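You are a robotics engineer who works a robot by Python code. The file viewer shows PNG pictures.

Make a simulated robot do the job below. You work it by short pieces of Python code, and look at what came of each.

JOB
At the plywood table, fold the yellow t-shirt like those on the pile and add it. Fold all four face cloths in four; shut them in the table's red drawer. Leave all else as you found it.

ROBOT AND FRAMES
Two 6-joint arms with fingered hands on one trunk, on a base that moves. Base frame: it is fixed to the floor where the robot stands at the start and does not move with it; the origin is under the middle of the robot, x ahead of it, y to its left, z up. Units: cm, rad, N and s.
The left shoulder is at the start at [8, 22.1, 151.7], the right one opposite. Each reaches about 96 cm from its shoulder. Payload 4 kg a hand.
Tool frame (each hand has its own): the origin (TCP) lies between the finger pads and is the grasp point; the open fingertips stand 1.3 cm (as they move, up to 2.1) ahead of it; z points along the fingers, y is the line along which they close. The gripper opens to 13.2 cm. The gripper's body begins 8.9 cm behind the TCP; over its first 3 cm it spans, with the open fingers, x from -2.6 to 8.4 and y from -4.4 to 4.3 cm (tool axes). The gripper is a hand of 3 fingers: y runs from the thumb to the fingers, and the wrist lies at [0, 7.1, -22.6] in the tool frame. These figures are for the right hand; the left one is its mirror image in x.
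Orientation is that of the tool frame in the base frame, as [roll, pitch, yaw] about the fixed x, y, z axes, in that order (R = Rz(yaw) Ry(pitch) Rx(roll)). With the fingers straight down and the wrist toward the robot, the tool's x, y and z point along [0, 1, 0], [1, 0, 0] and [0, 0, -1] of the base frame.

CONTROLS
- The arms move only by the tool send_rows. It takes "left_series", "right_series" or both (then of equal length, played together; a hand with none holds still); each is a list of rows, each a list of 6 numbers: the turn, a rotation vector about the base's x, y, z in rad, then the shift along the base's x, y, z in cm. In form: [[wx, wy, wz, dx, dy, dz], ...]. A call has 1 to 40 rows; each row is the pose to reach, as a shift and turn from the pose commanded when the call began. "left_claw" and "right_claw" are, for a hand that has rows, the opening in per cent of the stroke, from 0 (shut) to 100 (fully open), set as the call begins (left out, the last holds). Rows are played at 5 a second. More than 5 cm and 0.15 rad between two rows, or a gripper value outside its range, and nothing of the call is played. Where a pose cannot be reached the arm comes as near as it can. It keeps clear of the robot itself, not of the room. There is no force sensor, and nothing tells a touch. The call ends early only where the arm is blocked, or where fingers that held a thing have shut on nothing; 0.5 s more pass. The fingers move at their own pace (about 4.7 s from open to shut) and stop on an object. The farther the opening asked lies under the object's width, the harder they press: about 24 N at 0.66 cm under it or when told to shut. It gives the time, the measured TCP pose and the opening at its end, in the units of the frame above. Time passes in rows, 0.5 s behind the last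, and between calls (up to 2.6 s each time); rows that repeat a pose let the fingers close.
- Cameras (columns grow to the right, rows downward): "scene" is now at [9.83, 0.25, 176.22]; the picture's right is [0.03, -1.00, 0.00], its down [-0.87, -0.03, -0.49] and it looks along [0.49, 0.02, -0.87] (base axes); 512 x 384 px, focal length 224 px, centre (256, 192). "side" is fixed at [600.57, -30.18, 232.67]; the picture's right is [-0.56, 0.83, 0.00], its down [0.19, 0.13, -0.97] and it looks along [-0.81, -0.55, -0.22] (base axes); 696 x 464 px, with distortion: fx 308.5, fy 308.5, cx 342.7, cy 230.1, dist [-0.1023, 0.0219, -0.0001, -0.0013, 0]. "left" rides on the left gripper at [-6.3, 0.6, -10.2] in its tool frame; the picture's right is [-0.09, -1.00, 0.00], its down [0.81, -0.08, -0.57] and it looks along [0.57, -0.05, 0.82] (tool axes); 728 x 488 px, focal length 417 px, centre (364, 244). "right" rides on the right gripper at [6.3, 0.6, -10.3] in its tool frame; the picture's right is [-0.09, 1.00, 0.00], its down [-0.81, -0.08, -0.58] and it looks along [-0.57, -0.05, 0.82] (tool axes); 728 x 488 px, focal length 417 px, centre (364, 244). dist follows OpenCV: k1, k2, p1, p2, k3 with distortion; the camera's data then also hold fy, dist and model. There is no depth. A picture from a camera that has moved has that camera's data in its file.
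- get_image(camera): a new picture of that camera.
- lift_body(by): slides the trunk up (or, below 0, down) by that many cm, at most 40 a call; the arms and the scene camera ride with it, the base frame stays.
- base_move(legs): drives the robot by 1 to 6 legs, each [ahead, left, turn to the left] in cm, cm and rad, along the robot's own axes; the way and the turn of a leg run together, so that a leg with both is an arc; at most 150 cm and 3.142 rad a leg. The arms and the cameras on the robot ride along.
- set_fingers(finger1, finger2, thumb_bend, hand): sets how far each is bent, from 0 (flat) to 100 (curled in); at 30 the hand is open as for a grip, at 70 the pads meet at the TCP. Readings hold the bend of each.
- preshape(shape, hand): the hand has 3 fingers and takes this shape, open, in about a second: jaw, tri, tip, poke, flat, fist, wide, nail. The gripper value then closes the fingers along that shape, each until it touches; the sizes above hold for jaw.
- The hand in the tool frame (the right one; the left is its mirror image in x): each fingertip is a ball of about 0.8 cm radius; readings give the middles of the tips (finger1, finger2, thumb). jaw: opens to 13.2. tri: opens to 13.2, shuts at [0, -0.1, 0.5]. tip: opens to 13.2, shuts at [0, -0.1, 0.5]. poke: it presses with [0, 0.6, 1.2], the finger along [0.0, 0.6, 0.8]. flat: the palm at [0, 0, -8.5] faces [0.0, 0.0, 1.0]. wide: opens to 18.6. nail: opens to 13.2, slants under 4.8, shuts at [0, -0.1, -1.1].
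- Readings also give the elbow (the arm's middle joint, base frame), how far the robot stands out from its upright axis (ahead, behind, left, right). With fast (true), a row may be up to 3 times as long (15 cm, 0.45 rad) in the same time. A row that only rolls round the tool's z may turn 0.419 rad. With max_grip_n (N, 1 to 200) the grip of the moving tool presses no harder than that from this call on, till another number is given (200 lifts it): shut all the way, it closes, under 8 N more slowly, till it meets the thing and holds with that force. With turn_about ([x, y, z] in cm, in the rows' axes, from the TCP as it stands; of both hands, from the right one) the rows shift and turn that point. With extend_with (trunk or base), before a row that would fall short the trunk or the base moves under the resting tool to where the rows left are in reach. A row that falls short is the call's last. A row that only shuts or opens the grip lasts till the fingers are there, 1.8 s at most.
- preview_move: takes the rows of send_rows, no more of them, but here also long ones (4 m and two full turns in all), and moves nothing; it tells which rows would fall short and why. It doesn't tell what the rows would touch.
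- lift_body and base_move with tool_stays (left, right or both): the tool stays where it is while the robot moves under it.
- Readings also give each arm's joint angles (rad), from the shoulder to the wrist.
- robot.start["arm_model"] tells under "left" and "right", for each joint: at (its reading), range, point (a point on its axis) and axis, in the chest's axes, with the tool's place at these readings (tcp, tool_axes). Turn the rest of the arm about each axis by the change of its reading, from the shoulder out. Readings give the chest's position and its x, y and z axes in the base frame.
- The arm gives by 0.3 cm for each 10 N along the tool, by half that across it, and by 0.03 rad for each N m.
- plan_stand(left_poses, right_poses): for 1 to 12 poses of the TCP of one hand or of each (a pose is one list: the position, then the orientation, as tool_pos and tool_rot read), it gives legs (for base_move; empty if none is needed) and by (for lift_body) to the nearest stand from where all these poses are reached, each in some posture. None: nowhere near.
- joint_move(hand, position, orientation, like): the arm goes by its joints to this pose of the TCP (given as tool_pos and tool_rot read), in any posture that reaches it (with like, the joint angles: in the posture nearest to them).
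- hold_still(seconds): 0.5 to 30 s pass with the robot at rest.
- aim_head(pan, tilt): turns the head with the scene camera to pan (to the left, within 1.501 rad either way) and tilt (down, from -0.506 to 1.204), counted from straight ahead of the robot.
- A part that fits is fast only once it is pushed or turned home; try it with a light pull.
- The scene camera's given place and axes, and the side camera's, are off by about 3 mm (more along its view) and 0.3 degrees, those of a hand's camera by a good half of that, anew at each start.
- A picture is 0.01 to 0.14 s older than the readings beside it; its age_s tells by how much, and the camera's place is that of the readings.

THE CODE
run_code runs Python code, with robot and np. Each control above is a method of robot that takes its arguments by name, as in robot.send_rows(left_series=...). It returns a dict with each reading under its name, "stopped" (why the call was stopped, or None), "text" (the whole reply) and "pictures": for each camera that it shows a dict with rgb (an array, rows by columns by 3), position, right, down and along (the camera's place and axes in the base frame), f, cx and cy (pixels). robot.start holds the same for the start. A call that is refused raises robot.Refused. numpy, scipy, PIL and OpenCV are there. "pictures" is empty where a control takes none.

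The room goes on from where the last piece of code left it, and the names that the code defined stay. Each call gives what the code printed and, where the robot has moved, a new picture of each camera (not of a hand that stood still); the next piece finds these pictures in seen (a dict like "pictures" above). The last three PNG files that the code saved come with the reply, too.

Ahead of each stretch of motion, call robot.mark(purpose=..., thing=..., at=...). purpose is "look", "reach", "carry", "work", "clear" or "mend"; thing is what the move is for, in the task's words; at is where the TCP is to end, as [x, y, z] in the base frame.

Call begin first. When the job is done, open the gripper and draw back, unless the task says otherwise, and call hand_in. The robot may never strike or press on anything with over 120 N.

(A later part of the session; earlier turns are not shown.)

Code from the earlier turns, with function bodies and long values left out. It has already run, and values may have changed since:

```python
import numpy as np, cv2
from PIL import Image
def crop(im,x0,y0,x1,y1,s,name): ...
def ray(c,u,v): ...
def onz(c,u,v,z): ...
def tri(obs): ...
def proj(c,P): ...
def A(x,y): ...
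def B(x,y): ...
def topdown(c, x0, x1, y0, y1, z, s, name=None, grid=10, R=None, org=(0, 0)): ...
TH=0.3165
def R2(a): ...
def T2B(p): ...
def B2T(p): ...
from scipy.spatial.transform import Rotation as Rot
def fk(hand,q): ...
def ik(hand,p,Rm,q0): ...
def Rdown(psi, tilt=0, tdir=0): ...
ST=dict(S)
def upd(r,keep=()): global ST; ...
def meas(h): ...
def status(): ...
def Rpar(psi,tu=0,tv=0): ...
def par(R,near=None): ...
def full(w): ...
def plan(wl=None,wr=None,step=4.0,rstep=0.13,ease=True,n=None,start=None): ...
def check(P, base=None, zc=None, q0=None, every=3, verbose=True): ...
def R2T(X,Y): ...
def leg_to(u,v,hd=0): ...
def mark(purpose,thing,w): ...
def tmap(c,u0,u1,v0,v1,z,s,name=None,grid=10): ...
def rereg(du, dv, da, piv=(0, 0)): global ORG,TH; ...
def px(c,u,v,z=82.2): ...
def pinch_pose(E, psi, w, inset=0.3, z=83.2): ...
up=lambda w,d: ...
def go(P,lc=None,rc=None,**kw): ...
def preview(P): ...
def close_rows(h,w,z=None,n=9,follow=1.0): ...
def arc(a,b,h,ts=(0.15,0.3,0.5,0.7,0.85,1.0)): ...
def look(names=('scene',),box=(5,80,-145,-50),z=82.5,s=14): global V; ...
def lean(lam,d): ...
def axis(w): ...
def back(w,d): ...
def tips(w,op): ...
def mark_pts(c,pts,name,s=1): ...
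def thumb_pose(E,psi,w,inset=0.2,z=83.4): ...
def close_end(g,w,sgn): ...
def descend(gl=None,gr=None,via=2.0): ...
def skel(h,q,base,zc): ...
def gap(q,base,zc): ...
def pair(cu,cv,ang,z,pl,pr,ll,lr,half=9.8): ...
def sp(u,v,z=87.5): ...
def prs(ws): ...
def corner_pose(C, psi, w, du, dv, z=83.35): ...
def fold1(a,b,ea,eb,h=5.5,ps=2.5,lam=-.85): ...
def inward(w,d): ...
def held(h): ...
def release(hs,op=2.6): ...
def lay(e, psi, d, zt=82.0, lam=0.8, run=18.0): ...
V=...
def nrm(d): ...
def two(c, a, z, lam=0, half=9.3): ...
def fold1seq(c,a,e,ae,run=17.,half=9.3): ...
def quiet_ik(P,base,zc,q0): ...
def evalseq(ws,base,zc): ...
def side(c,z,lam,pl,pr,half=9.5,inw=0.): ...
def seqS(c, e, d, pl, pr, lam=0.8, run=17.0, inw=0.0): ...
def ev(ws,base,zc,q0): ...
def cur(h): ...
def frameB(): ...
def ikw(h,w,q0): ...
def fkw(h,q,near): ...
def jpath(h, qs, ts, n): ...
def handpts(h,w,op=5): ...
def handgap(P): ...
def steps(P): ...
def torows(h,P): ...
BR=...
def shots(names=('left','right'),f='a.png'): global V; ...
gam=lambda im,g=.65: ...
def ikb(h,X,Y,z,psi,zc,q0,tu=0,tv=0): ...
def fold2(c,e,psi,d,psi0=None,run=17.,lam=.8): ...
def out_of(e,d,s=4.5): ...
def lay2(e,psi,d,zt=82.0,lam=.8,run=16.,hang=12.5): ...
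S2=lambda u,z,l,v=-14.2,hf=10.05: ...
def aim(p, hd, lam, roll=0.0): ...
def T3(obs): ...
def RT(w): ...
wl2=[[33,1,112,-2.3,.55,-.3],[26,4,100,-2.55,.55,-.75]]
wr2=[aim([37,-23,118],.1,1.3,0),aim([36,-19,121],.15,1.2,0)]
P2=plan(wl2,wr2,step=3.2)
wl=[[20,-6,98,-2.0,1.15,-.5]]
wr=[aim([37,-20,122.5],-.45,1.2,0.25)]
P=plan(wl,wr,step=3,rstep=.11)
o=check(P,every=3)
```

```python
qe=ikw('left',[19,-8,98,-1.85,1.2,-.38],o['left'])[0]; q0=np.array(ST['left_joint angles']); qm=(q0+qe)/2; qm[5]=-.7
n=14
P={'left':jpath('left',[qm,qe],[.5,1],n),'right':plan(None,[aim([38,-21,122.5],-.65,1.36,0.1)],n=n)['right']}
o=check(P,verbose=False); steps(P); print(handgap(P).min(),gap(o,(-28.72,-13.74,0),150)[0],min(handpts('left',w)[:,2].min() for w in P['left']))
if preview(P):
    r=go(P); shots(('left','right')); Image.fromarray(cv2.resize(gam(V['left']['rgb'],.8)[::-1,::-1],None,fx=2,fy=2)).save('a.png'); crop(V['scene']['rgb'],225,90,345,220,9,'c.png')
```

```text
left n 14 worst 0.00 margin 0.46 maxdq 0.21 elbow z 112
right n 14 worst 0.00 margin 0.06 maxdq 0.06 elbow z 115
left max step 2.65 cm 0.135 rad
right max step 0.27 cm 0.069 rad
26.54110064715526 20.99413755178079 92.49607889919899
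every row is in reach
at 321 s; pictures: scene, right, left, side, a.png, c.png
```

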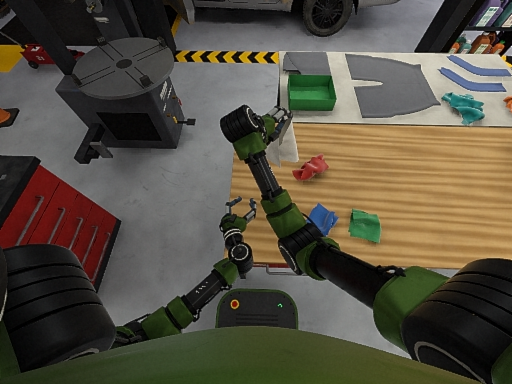

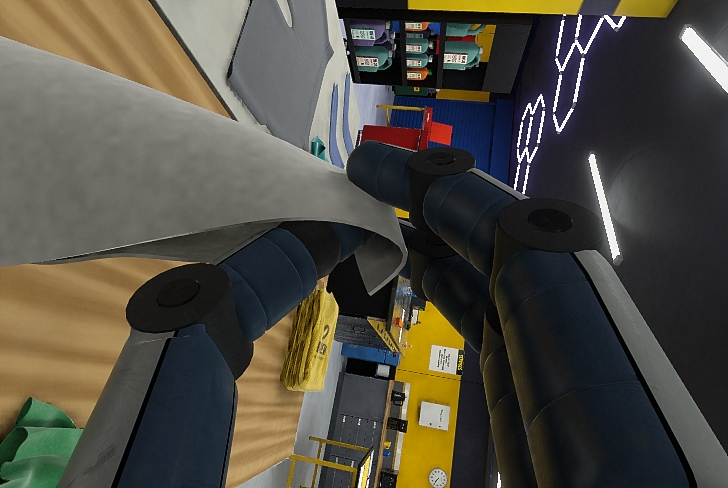

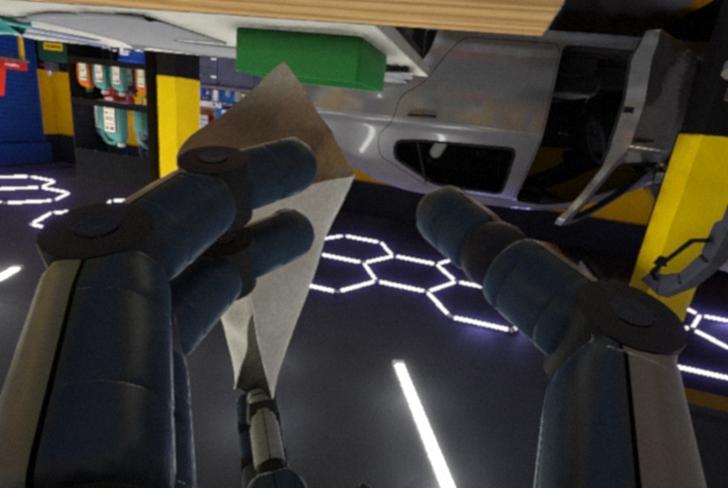

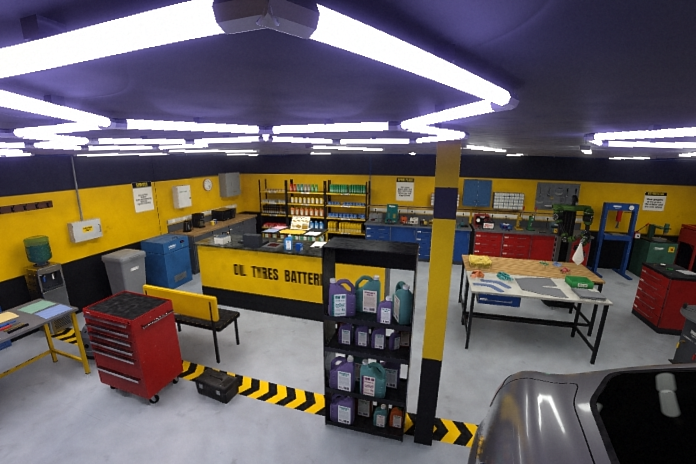

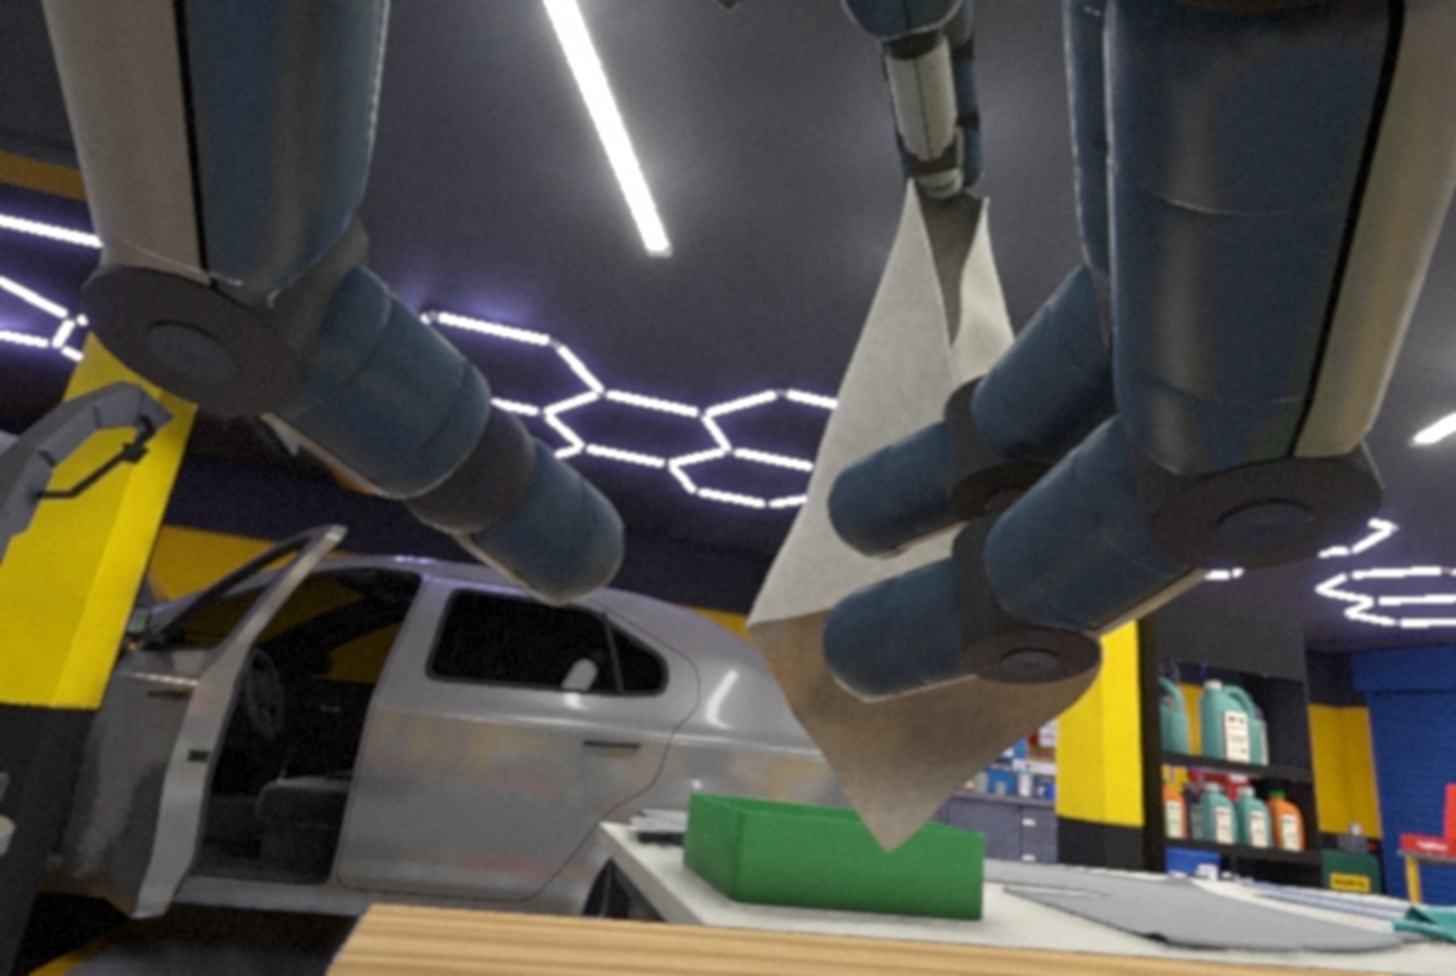

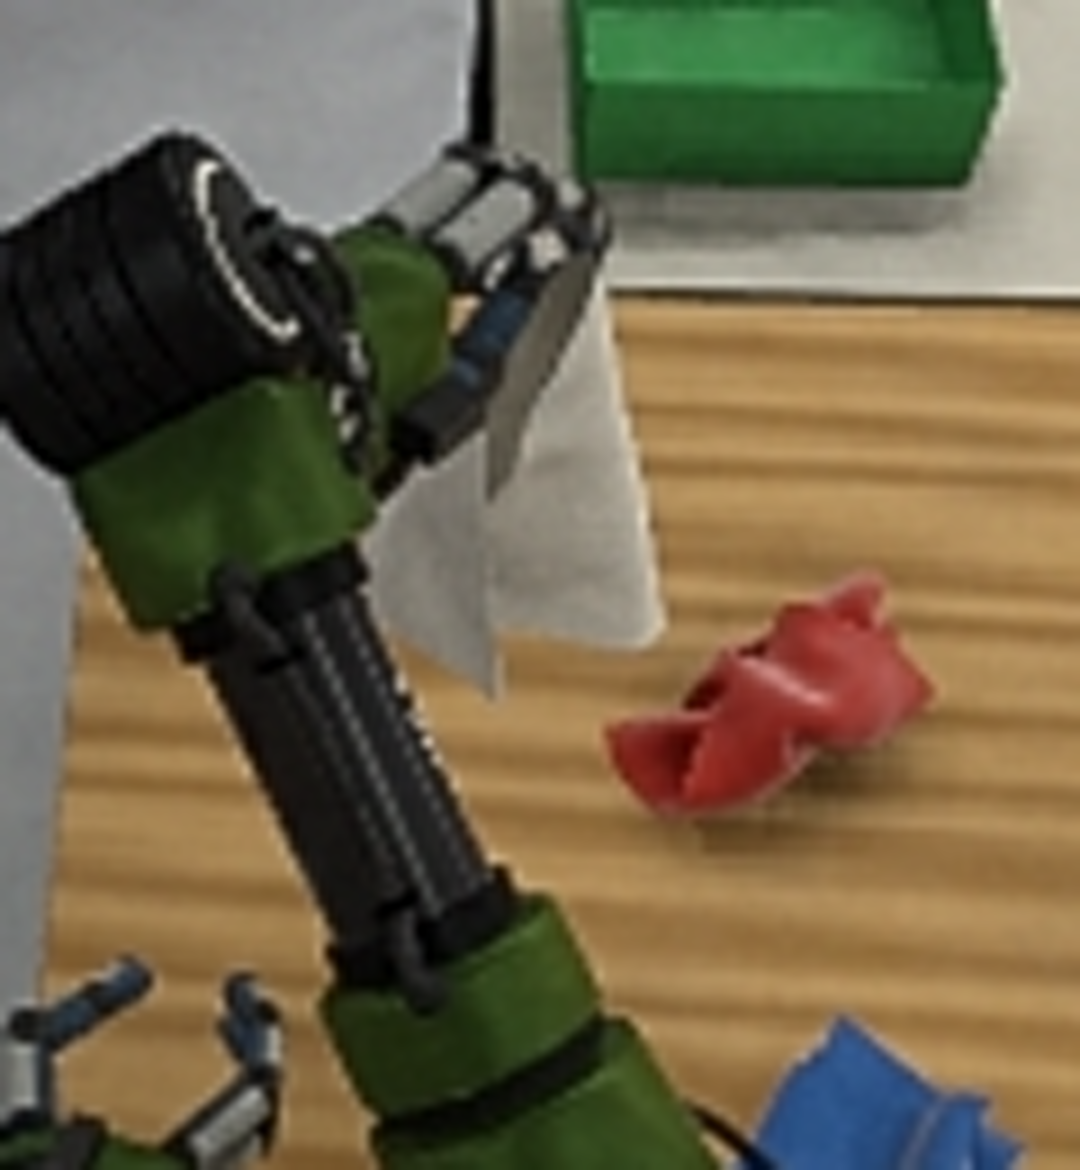

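```python
sc_=V['scene']; cL=V['left']
o,d=ray(sc_,280.3,167.6)
for z in (104,102,100,99,98,97,96):
    p=o+d*(z-o[2])/d[2]; print(B2T(p),'dist %.1f'%np.linalg.norm(B2T(p)-cur('right')[:3]),proj(cL,p)[0].round(0))
crop(gam(cL['rgb'],.7),150,40,380,420,3.2,'a.png')
for nm,pl in (('leftend',(352,176)),('C',(284,62))):
    o,d=ray(cL,*pl); print(nm,[(B2T(o+d*t).round(1).tolist(),round(float(np.linalg.norm(B2T(o+d*t)-cur('right')[:3])),1),proj(sc_,o+d*t)[0].round(0).tolist()) for t in (22,26,30,34,38)])
```

```text
[ 31.56 -21.06 104.  ] dist 19.6 [217. 232.]
[ 32.98 -21.27 102.  ] dist 21.1 [227. 199.]
[ 34.41 -21.49 100.  ] dist 22.8 [236. 168.]
[ 35.12 -21.6   99.  ] dist 23.7 [241. 153.]
[ 35.83 -21.71  98.  ] dist 24.6 [245. 139.]
[ 36.55 -21.82  97.  ] dist 25.6 [249. 124.]
[ 37.26 -21.93  96.  ] dist 26.5 [253. 111.]
leftend [([28.7, -11.2, 98.4], 27.6, [254.0, 181.0]), ([32.5, -12.3, 99.0], 25.7, [257.0, 172.0]), ([36.3, -13.4, 99.6], 24.2, [260.0, 164.0]), ([40.1, -14.5, 100.1], 23.4, [263.0, 156.0]), ([43.9, -15.6, 100.7], 23.2, [266.0, 148.0])]
C [([27.4, -14.8, 93.4], 31.6, [263.0, 190.0]), ([31.0, -16.6, 93.0], 30.6, [267.0, 183.0]), ([34.6, -18.3, 92.7], 30.1, [271.0, 177.0]), ([38.2, -20.1, 92.3], 30.2, [275.0, 171.0]), ([41.7, -21.8, 92.0], 30.8, [279.0, 165.0])]
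at 321 s; pictures: a.png
```

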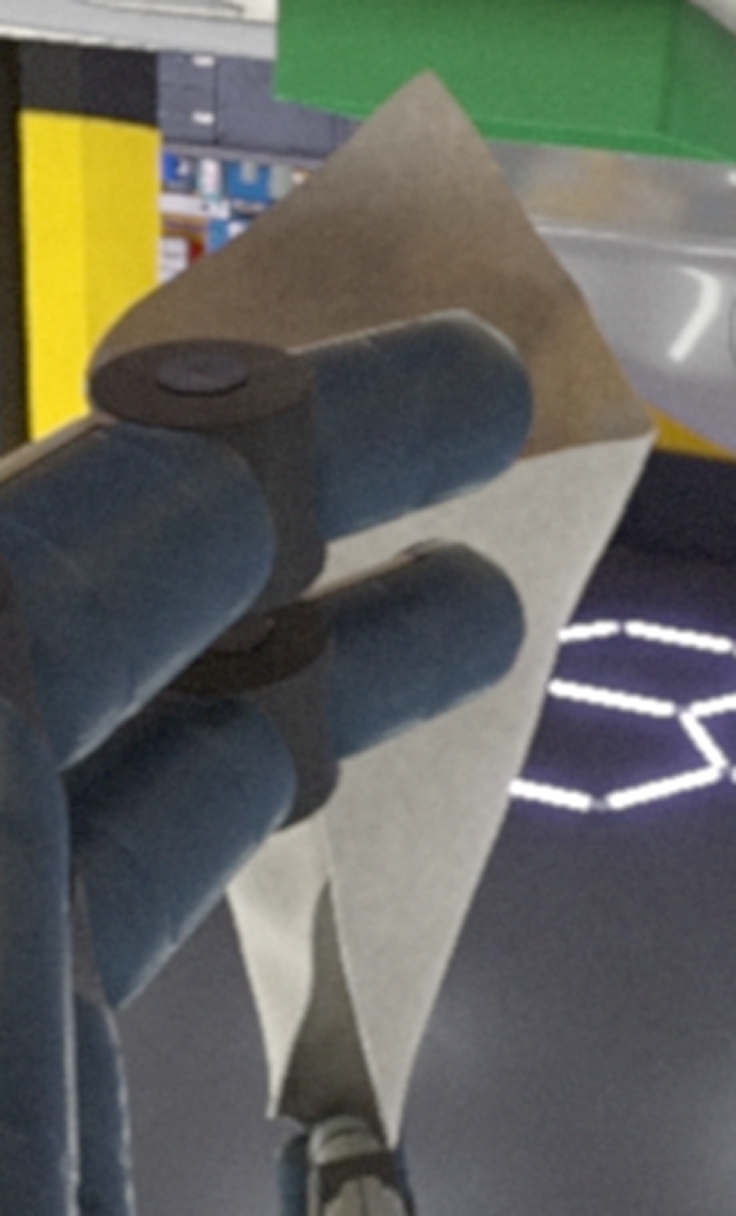

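```python
B_=np.array([33.5,-21.35,101.3]); bis=np.array([.54,.61,.58])
g=aim(B_+2*bis,.3,2.0,.85); R=RT(g); pre=g.copy(); pre[:3]-=5.5*R[:,2]
BR['left']=-.5; BR['right']=0
P=plan([aim([22,-14,98.5],0,1.65,-.6),pre],None,step=3,rstep=.14); o=check(plan([aim([22,-14,98.5],0,1.65,-.6),pre,g],None),every=4)
Pq={'left':P['left'],'right':np.array([cur('right')]*len(P['left']))}; print(handgap(Pq).min(),gap({'left':o['left'],'right':np.array(ST['right_joint angles'])},(-28.72,-13.74,0),150)[0])
if preview(P):
    mark('mend','white face cloth',g)
    r=go(P,lc=2.9/.132); shots(('left',)); c2=V['left']; mark_pts(c2,[B_,g[:3]],'a.png',2); status()
```

```text
l 0 [19.06 -8.19 98.01 -1.81  1.22 -0.37] [-0.78 -0.35  1.78 -1.34 -1.19 -0.11] e 0.00 m 0.78
l 4 [ 19.85 -10.23  98.12  -1.4    1.4   -0.25] [-0.88 -0.25  1.67 -1.25 -1.36  0.25] e 0.00 m 0.65
l 8 [ 21.02 -12.44  98.32  -0.94   1.56  -0.11] [-0.92 -0.16  1.56 -1.16 -1.37  0.66] e 0.00 m 0.64
l 12 [ 22.38 -14.63  98.57  -0.46   1.68   0.04] [-0.93 -0.09  1.47 -1.1  -1.26  1.05] e 0.00 m 0.75
l 16 [ 23.37 -16.74  98.74   0.02   1.76   0.2 ] [-0.94 -0.03  1.38 -1.12 -1.08  1.46] e 0.00 m 0.93
l 20 [ 24.47 -18.82  98.94   0.5    1.83   0.37] [-0.94  0.04  1.23 -1.33 -0.88  1.97] e 0.00 m 0.92
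l 24 [ 26.6  -20.87  99.41   0.98   1.89   0.53] [-0.91  0.16  0.98 -1.8  -0.77  2.68] e 0.00 m 0.32
l 28 [ 34.58 -20.13 102.46   1.15   1.91   0.59] [-0.75  0.3   0.83 -2.1  -0.64  2.99] e 0.00 m 0.01
left n 29 worst 0.06 margin 0.00 maxdq 0.22 elbow z 112
16.842160168595175 17.813469734595735
every row is in reach
t 327.6 base(T) [-28.72 -13.74] -0.0 chest z 149.94
left T [ 29.76 -21.59 100.27] psi 1.14 tilt [1.91 0.58] w 2.92 dz cmd 0.10 q [-0.86  0.25  0.84 -2.03 -0.74  2.98]
right T [ 38.03 -21.07 122.61] psi -0.55 tilt [ 1.08 -0.82] w 0.0 dz cmd 0.11 q [-0.58  0.46  1.71 -0.68 -1.9   0.85]
at 328 s; pictures: scene, left, side, a.png
```

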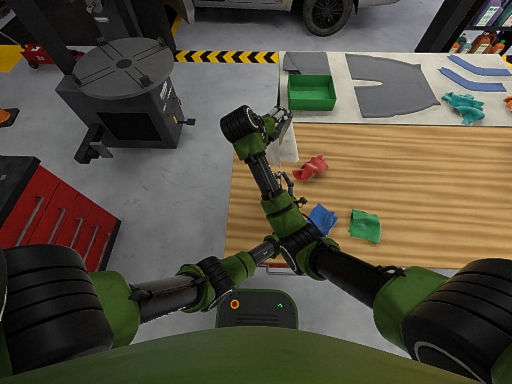

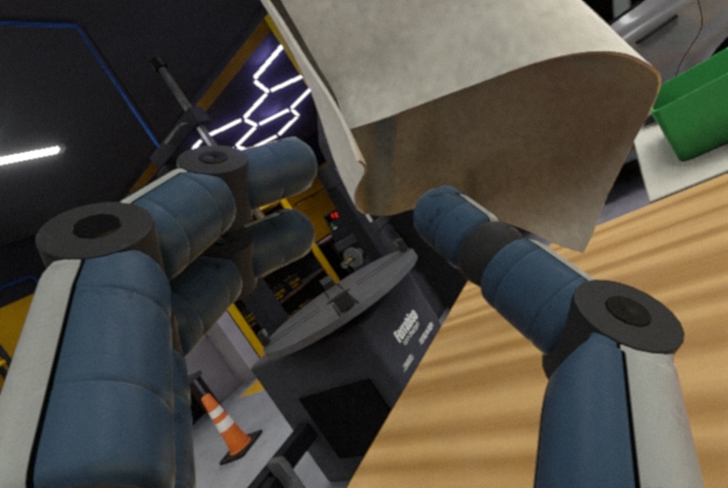

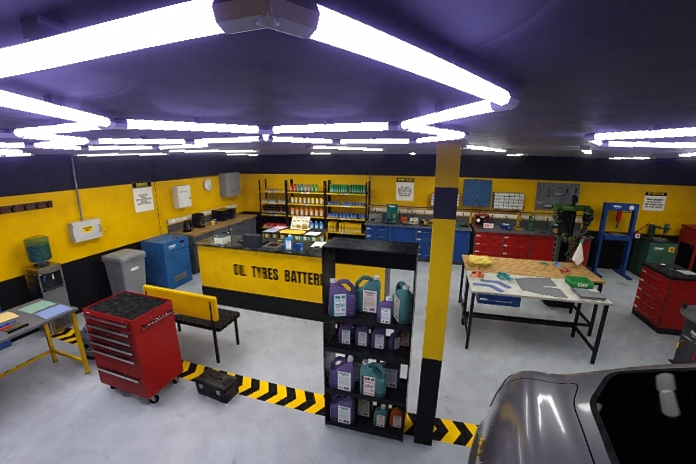

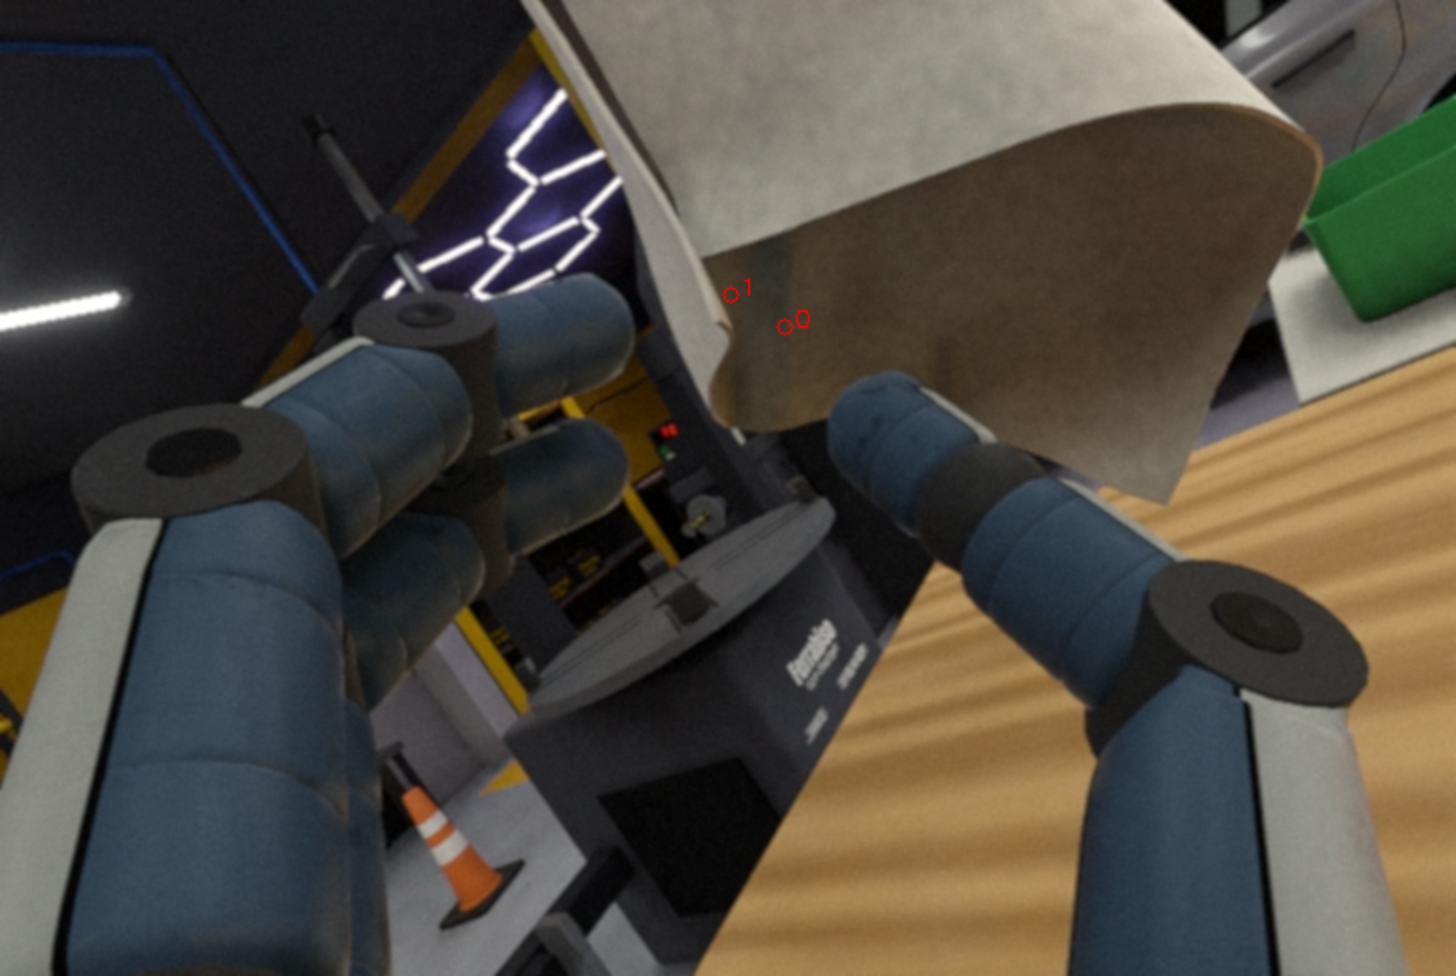

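```python
sc2=V['scene']; crop(gam(c2['rgb'],.7),290,60,420,230,7,'a.png'); crop(sc2['rgb'],260,130,310,185,18,'b.png')
o,d=ray(sc_,280.3,167.6)
for z in (104,103,102,101,100): 
    p=o+d*(z-o[2])/d[2]; print(B2T(p),proj(c2,p)[0].round(0))
print(T3([(sc_,280.3,167.6),(c2,359,161)]))
for ps in ((281,160.4),(285,160.5),(290,161),(296,161.5)):
    o,d=ray(sc_,*ps); print(ps,[(B2T(o+d*(z-o[2])/d[2]).round(1).tolist(),proj(c2,o+d*(z-o[2])/d[2])[0].round(0).tolist()) for z in (104,102,100,98)])
print(T3([(cL,284,62),(c2,584,251)]))
```

```text
[ 31.56 -21.06 104.  ] [316. 110.]
[ 32.27 -21.17 103.  ] [346. 131.]
[ 32.98 -21.27 102.  ] [374. 150.]
[ 33.7  -21.38 101.  ] [400. 168.]
[ 34.41 -21.49 100.  ] [424. 185.]
(array([ 32.69, -21.01, 102.1 ]), [0.3, 0.3])
(281, 160.4) [([35.0, -21.4, 104.0], [372.0, 93.0]), ([36.5, -21.6, 102.0], [419.0, 128.0]), ([38.0, -21.8, 100.0], [459.0, 159.0]), ([39.6, -22.1, 98.0], [495.0, 186.0])]
(285, 160.5) [([35.0, -23.0, 104.0], [403.0, 67.0]), ([36.5, -23.2, 102.0], [451.0, 106.0]), ([38.1, -23.5, 100.0], [493.0, 139.0]), ([39.6, -23.8, 98.0], [528.0, 168.0])]
(290, 161) [([34.8, -24.9, 104.0], [446.0, 29.0]), ([36.3, -25.2, 102.0], [496.0, 73.0]), ([37.9, -25.6, 100.0], [539.0, 111.0]), ([39.4, -25.9, 98.0], [575.0, 144.0])]
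(296, 161.5) [([34.7, -27.2, 104.0], [509.0, -27.0]), ([36.2, -27.6, 102.0], [562.0, 26.0]), ([37.7, -28.0, 100.0], [605.0, 71.0]), ([39.2, -28.4, 98.0], [643.0, 109.0])]
(array([ 44.1 , -22.98,  91.77]), [0.01, 0.01])
at 328 s; pictures: a.png, b.png
```

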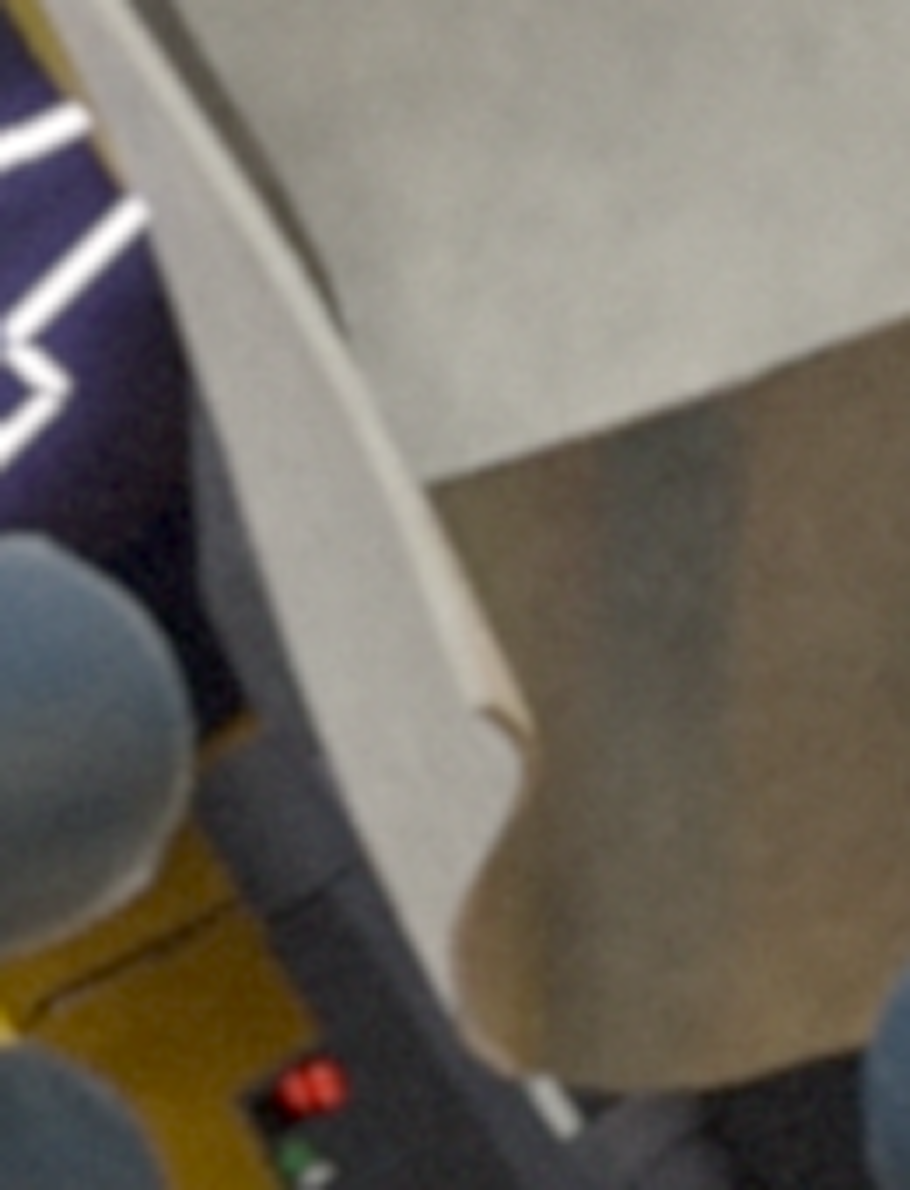

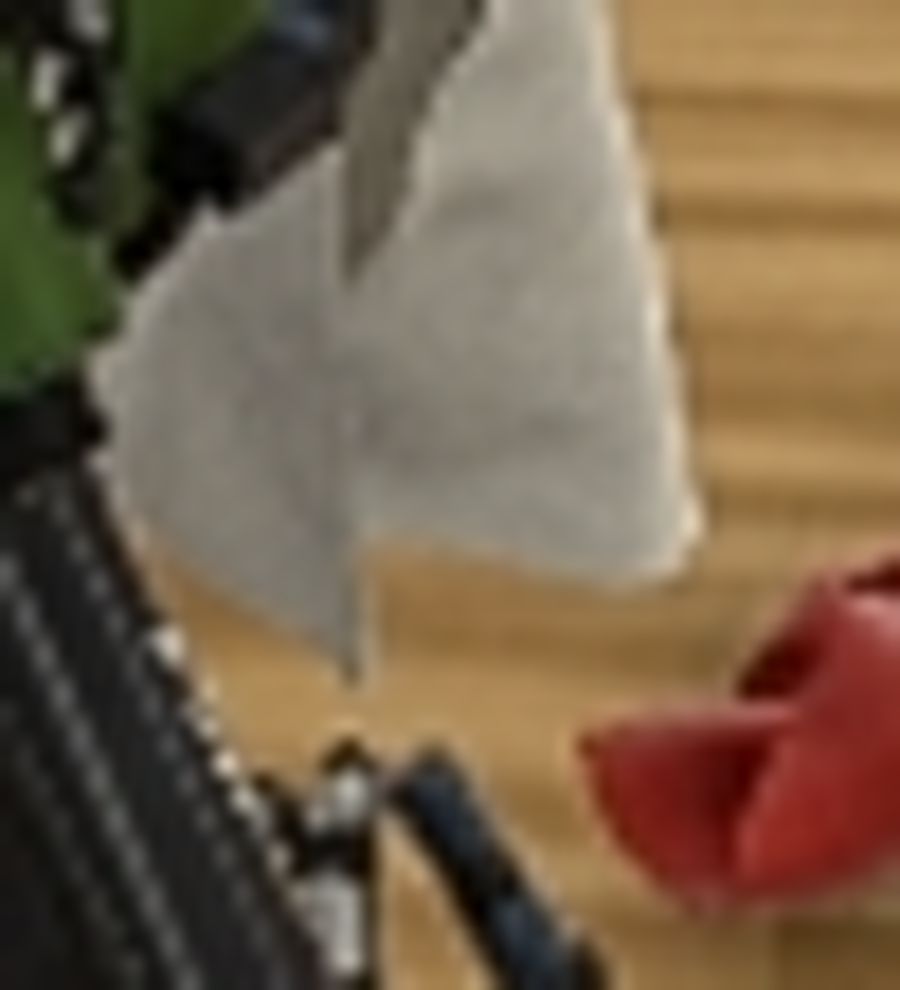

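```python
B_=np.array([32.6,-21.0,102.2])
g=aim(B_+1.8*bis,.3,2.0,.8); R=RT(g); g[:3]-=.25*R[:,1]
m=g.copy(); m[:3]-=2.4*R[:,2]+.1*R[:,1]
P={'left':np.array([m,(m+g)/2,g])}
if preview(P):
    r=go(P); r=go({'left':np.array([g])},lc=0); print(held('left'),ST['left_fingertips'])
```

```text
every row is in reach
[-0.22 -0.04] [[-1.17, 0.25, 0.59], [1.2, 0.43, 0.5], [-0.04, -0.52, 0.44]]
at 331 s; pictures: scene, left, side
```

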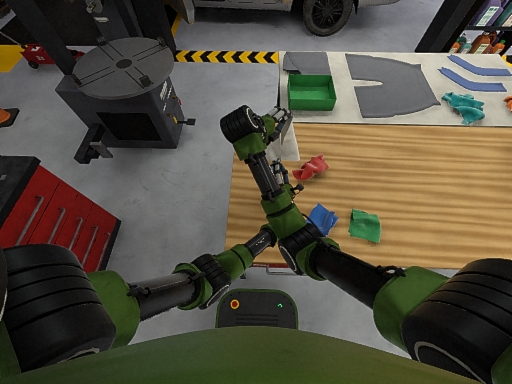

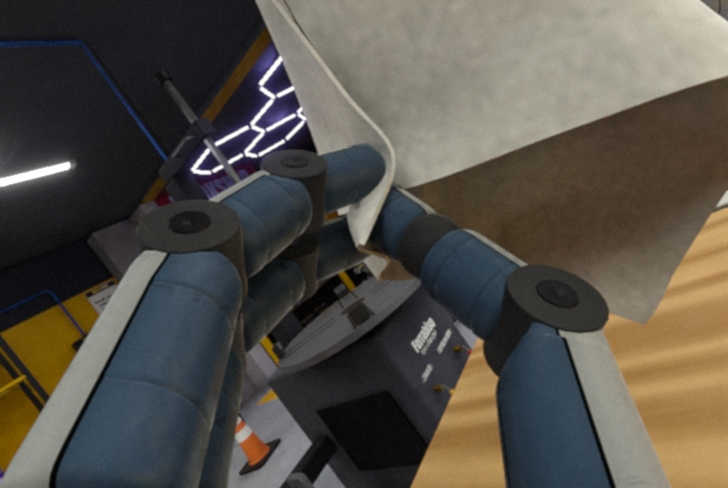

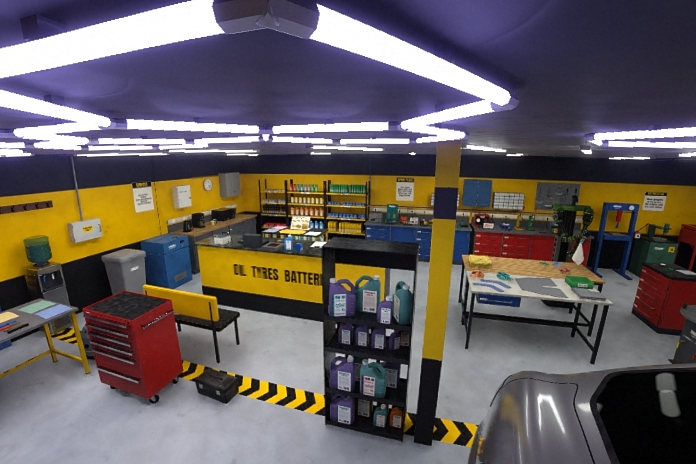

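```python
def edge(h,u,v,z,lam,a,psi=0.):
    # closing axis square to a cloth that leaves forward at lean lam; fingers swung inward by a
    R=Rpar(psi,lam,0); inward=np.r_[R2(TH)@np.array([0,-1. if h=='left' else 1.]),0]
    ax=np.cross(R[:,2],inward); R=Rot.from_rotvec(ax/np.linalg.norm(ax)*a).as_matrix()@R
    return np.r_[u,v,z,par(R,psi)]
AL,AR=.5,.2
E2=lambda u,z,lam,vc=-14,hf=10.6:(edge('left',u,vc+hf,z,lam,AL),edge('right',u,vc-hf,z,lam,AR))
a=E2(20,110,1.2)
wl=[aim([31,-13.5,104],.05,1.75,.5),aim([26,-6.5,107.5],-.3,1.45,.15),a[0]]
wr=[aim([34,-24.5,119.5],-.35,1.33,.05),aim([27,-25.3,114.5],0,1.27,0),a[1]]
P=plan(wl,wr,step=3,rstep=.11); o=check(P,every=5); print(handgap(P).round(0),[round(float(np.linalg.norm(x[:3]-y[:3])),1) for x,y in zip(P['left'],P['right'])])
if preview(P):
    mark('mend','white face cloth',a[0])
    r=go(P); shots(('left','right')); crop(V['scene']['rgb'],205,120,325,250,9,'c.png')
```

```text
l 0 [ 33.6  -19.73 103.09   1.08   1.91   0.57] [-0.76  0.24  0.96 -1.93 -0.62  2.78] e 0.00 m 0.22
l 5 [ 31.94 -15.41 103.6    0.72   1.81   0.23] [-0.67 -0.01  1.43 -1.09 -0.43  1.8 ] e 0.00 m 1.14
l 10 [ 29.77 -11.22 104.77   0.32   1.66  -0.08] [-0.52 -0.17  1.76 -0.29 -0.61  0.78] e 0.00 m 0.81
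l 15 [ 26.92  -7.38 106.94  -0.08   1.45  -0.37] [-0.33 -0.27  2.03  0.06 -0.96  0.15] e 0.00 m 0.54
l 20 [ 20.58  -3.65 109.77  -0.33   1.1   -0.61] [-0.06 -0.31  2.29  0.34 -1.5  -0.29] e 0.00 m 0.27
l 21 [ 20.    -3.4  110.    -0.35   1.08  -0.63] [-0.04 -0.31  2.31  0.36 -1.55 -0.31] e 0.00 m 0.26
left n 22 worst 0.00 margin 0.22 maxdq 0.25 elbow z 112
r 0 [ 37.85 -21.22 122.38  -0.54   1.09  -0.81] [-0.57  0.46  1.71 -0.68 -1.88  0.85] e 0.00 m 0.12
r 5 [ 35.37 -23.86 120.51  -0.38   1.22  -0.57] [-0.51  0.27  1.95 -0.55 -1.79  0.67] e 0.00 m 0.21
r 10 [ 32.2  -24.89 118.18  -0.21   1.26  -0.32] [-0.45  0.11  2.12 -0.4  -1.74  0.5 ] e 0.00 m 0.26
r 15 [ 28.22 -25.28 115.34  -0.04   1.27  -0.06] [-0.38 -0.06  2.24 -0.23 -1.65  0.34] e 0.00 m 0.32
r 20 [ 20.67 -24.68 110.42   0.13   1.19   0.23] [-0.3  -0.32  2.35 -0.01 -1.51  0.14] e 0.00 m 0.22
r 21 [ 20.   -24.6  110.     0.14   1.18   0.26] [-0.29 -0.34  2.35  0.01 -1.5   0.12] e 0.00 m 0.21
right n 22 worst 0.00 margin 0.12 maxdq 0.06 elbow z 112
[13. 13. 13. 13. 13. 13. 14. 14. 14. 14. 14. 14. 14. 13. 13. 13. 13. 13. 14. 15. 16. 17.] [19.8, 19.6, 19.4, 19.3, 19.2, 19.2, 19.2, 19.2, 19.3, 19.3, 19.3, 19.4, 19.4, 19.5, 19.6, 19.8, 20.1, 20.3, 20.5, 20.8, 21.0, 21.2]
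every row is in reach
at 338 s; pictures: scene, right, left, side, a.png, c.png
```

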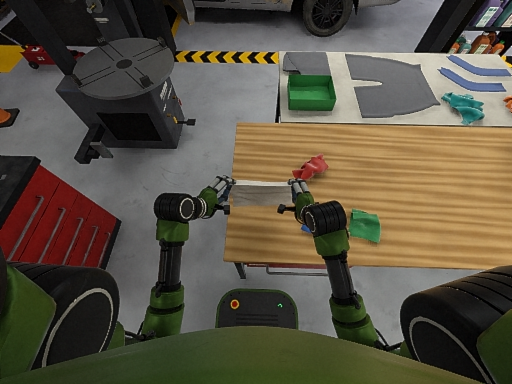

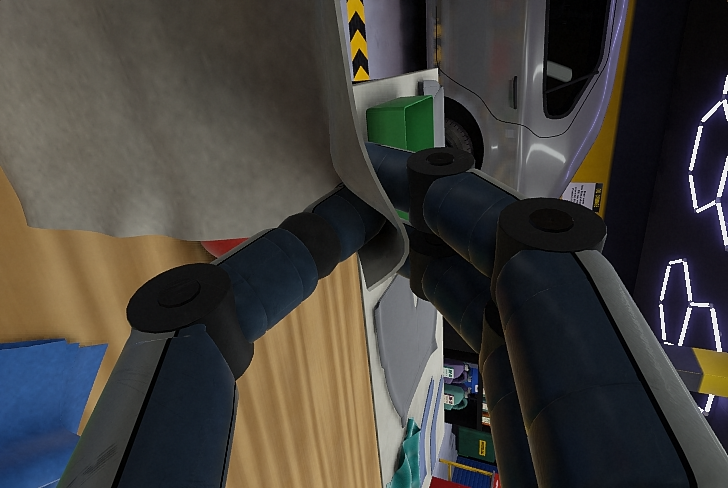

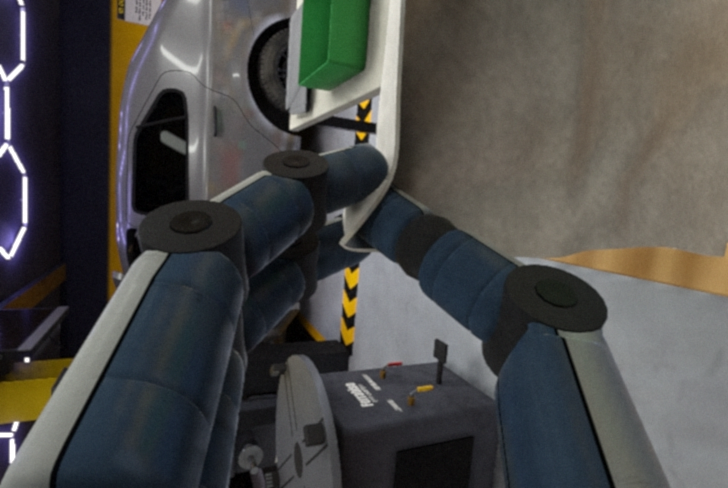

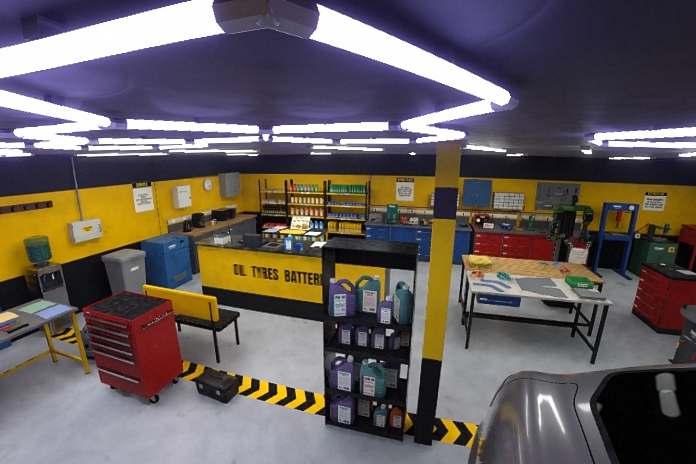

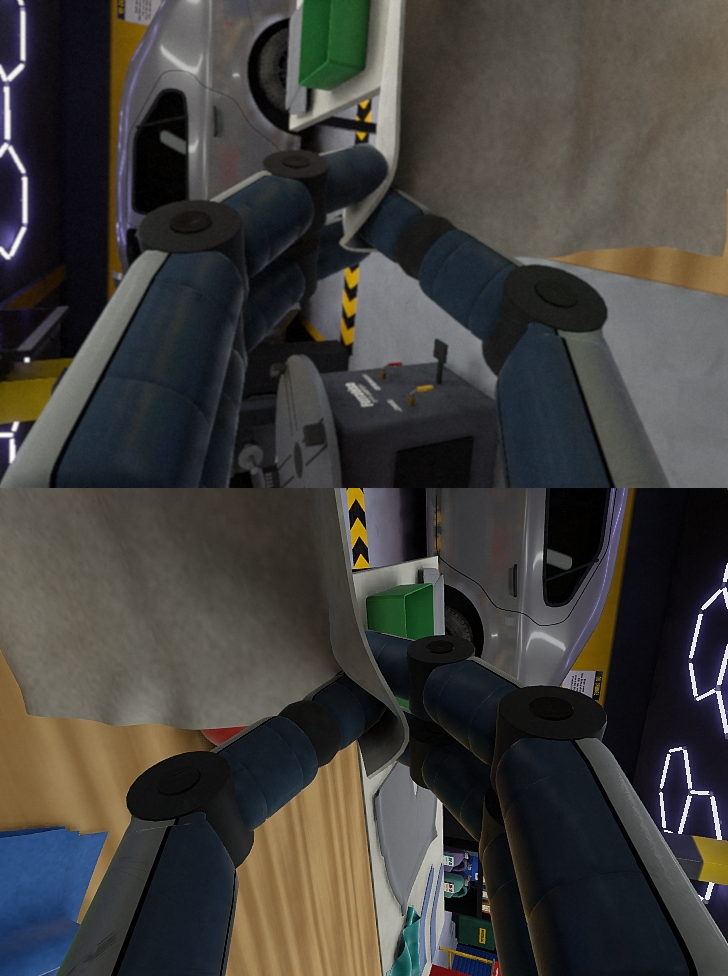

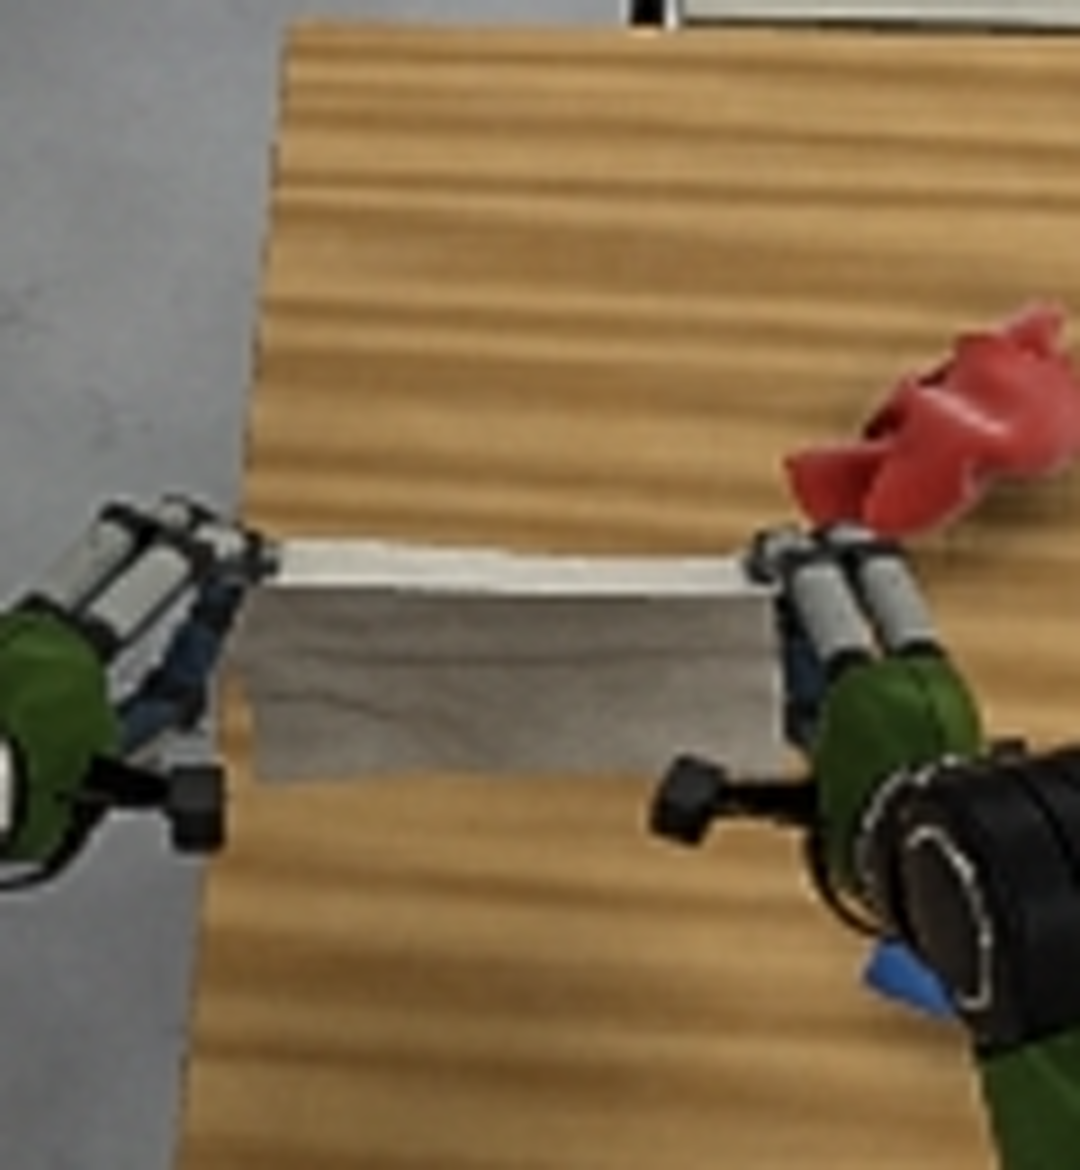

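```python
ws=[E2(21.5,105.5,1.15),E2(26.5,101.5,1.1),E2(33,97.5,1.05),E2(38,94.5,1.0)]
P=plan(*prs(ws),step=2.5); check(P,verbose=False)
if preview(P):
    mark('work','white face cloth',ws[-1][0])
    r=go(P); look(('scene',),box=(10,55,-36,8),z=82.15,s=20)
```

```text
left n 12 worst 0.00 margin 0.28 maxdq 0.11 elbow z 112
right n 12 worst 0.00 margin 0.23 maxdq 0.10 elbow z 112
every row is in reach
at 342 s; pictures: scene, right, left, side, a.png
```

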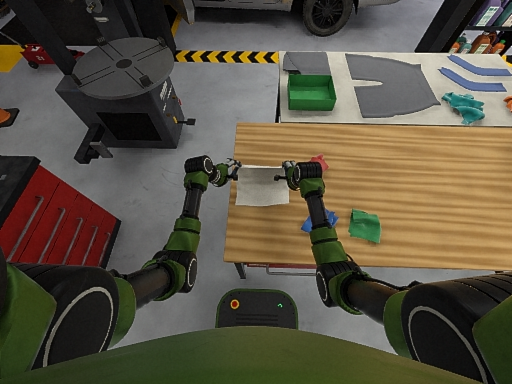

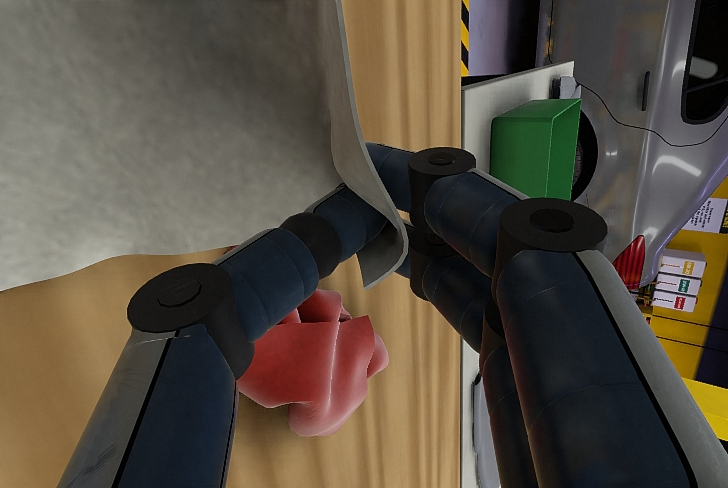

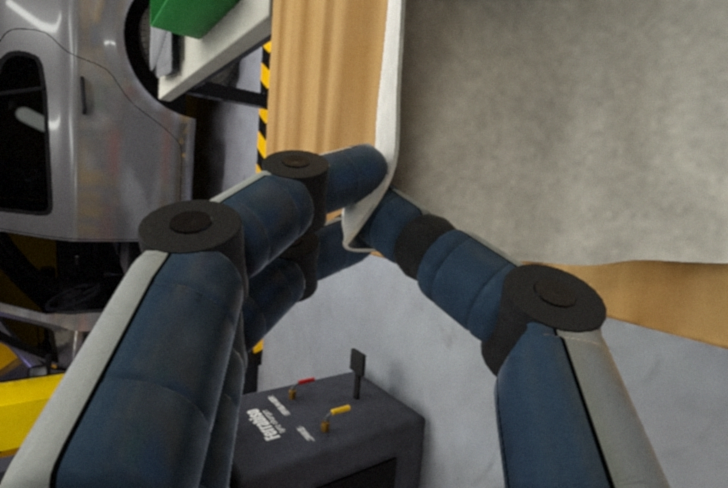

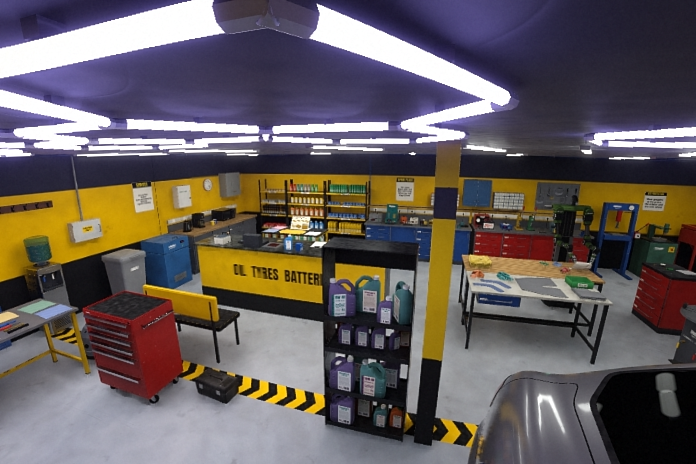

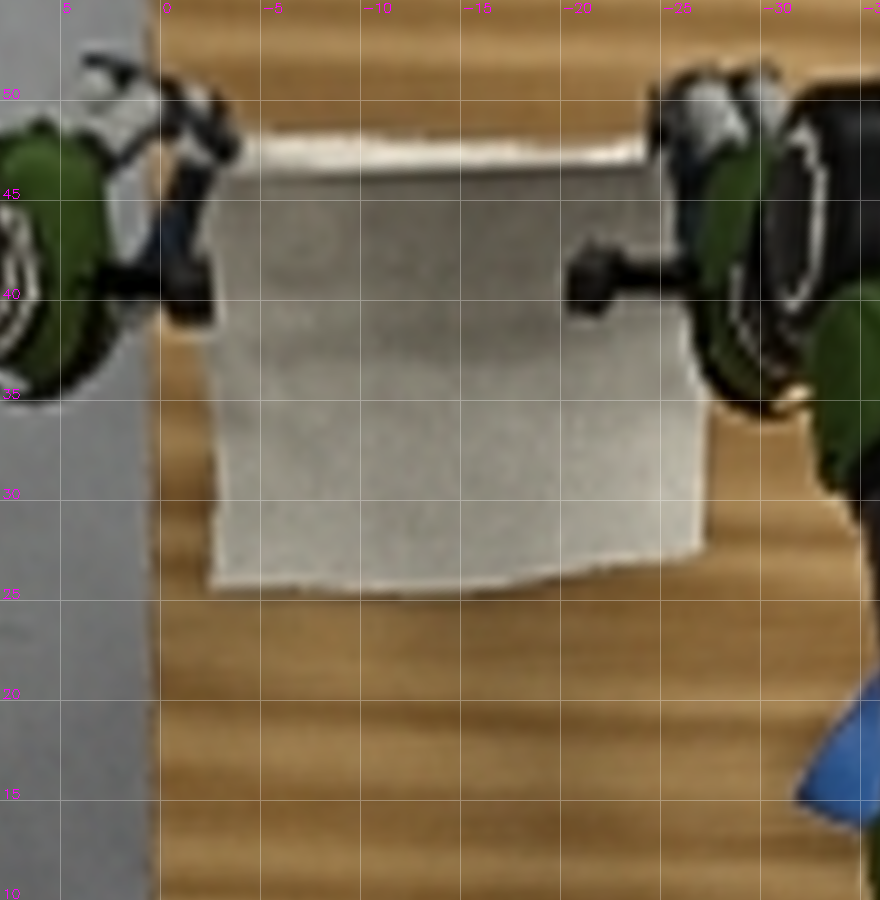

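```python
E3=lambda ul,ur,z,lam,s=1.:(edge('left',ul,-3.4-.2*s,z,lam,AL),edge('right',ur,-24.6-.3*s,z,lam,AR))
ws=[E3(34.2,35,92.3,1.0,.3),E3(30,31.5,89,1.0,.7),E3(27.6,29.6,86.6,.97),E3(26.5,28.7,85.3,.95)]
P=plan(*prs(ws),step=2.2); check(P,verbose=False); print([tips(w,2.5)[:,2] for w in ws[-1]])
if preview(P):
    mark('work','white face cloth',ws[-1][0])
    r=go(P); status(); look(('scene','left','right'),box=(18,46,-32,3),z=82.2,s=26)
```

```text
left n 9 worst 0.00 margin 0.64 maxdq 0.05 elbow z 112
right n 9 worst 0.00 margin 0.68 maxdq 0.04 elbow z 112
[array([86.42, 87.09, 83.38]), array([86.86, 86.58, 83.35])]
every row is in reach
t 346.9 base(T) [-28.72 -13.74] -0.0 chest z 149.94
left T [26.42 -3.71 85.46] psi -0.26 tilt [ 0.86 -0.58] w 0.0 dz cmd 0.16 q [-0.04 -0.05  1.45  0.4  -1.23 -0.44]
right T [ 28.55 -24.82  85.44] psi 0.10 tilt [0.93 0.24] w 0.0 dz cmd 0.14 q [-0.18 -0.04  1.48  0.12 -1.18  0.  ]
at 348 s; pictures: scene, right, left, side, a.png, b.png, c.png
```

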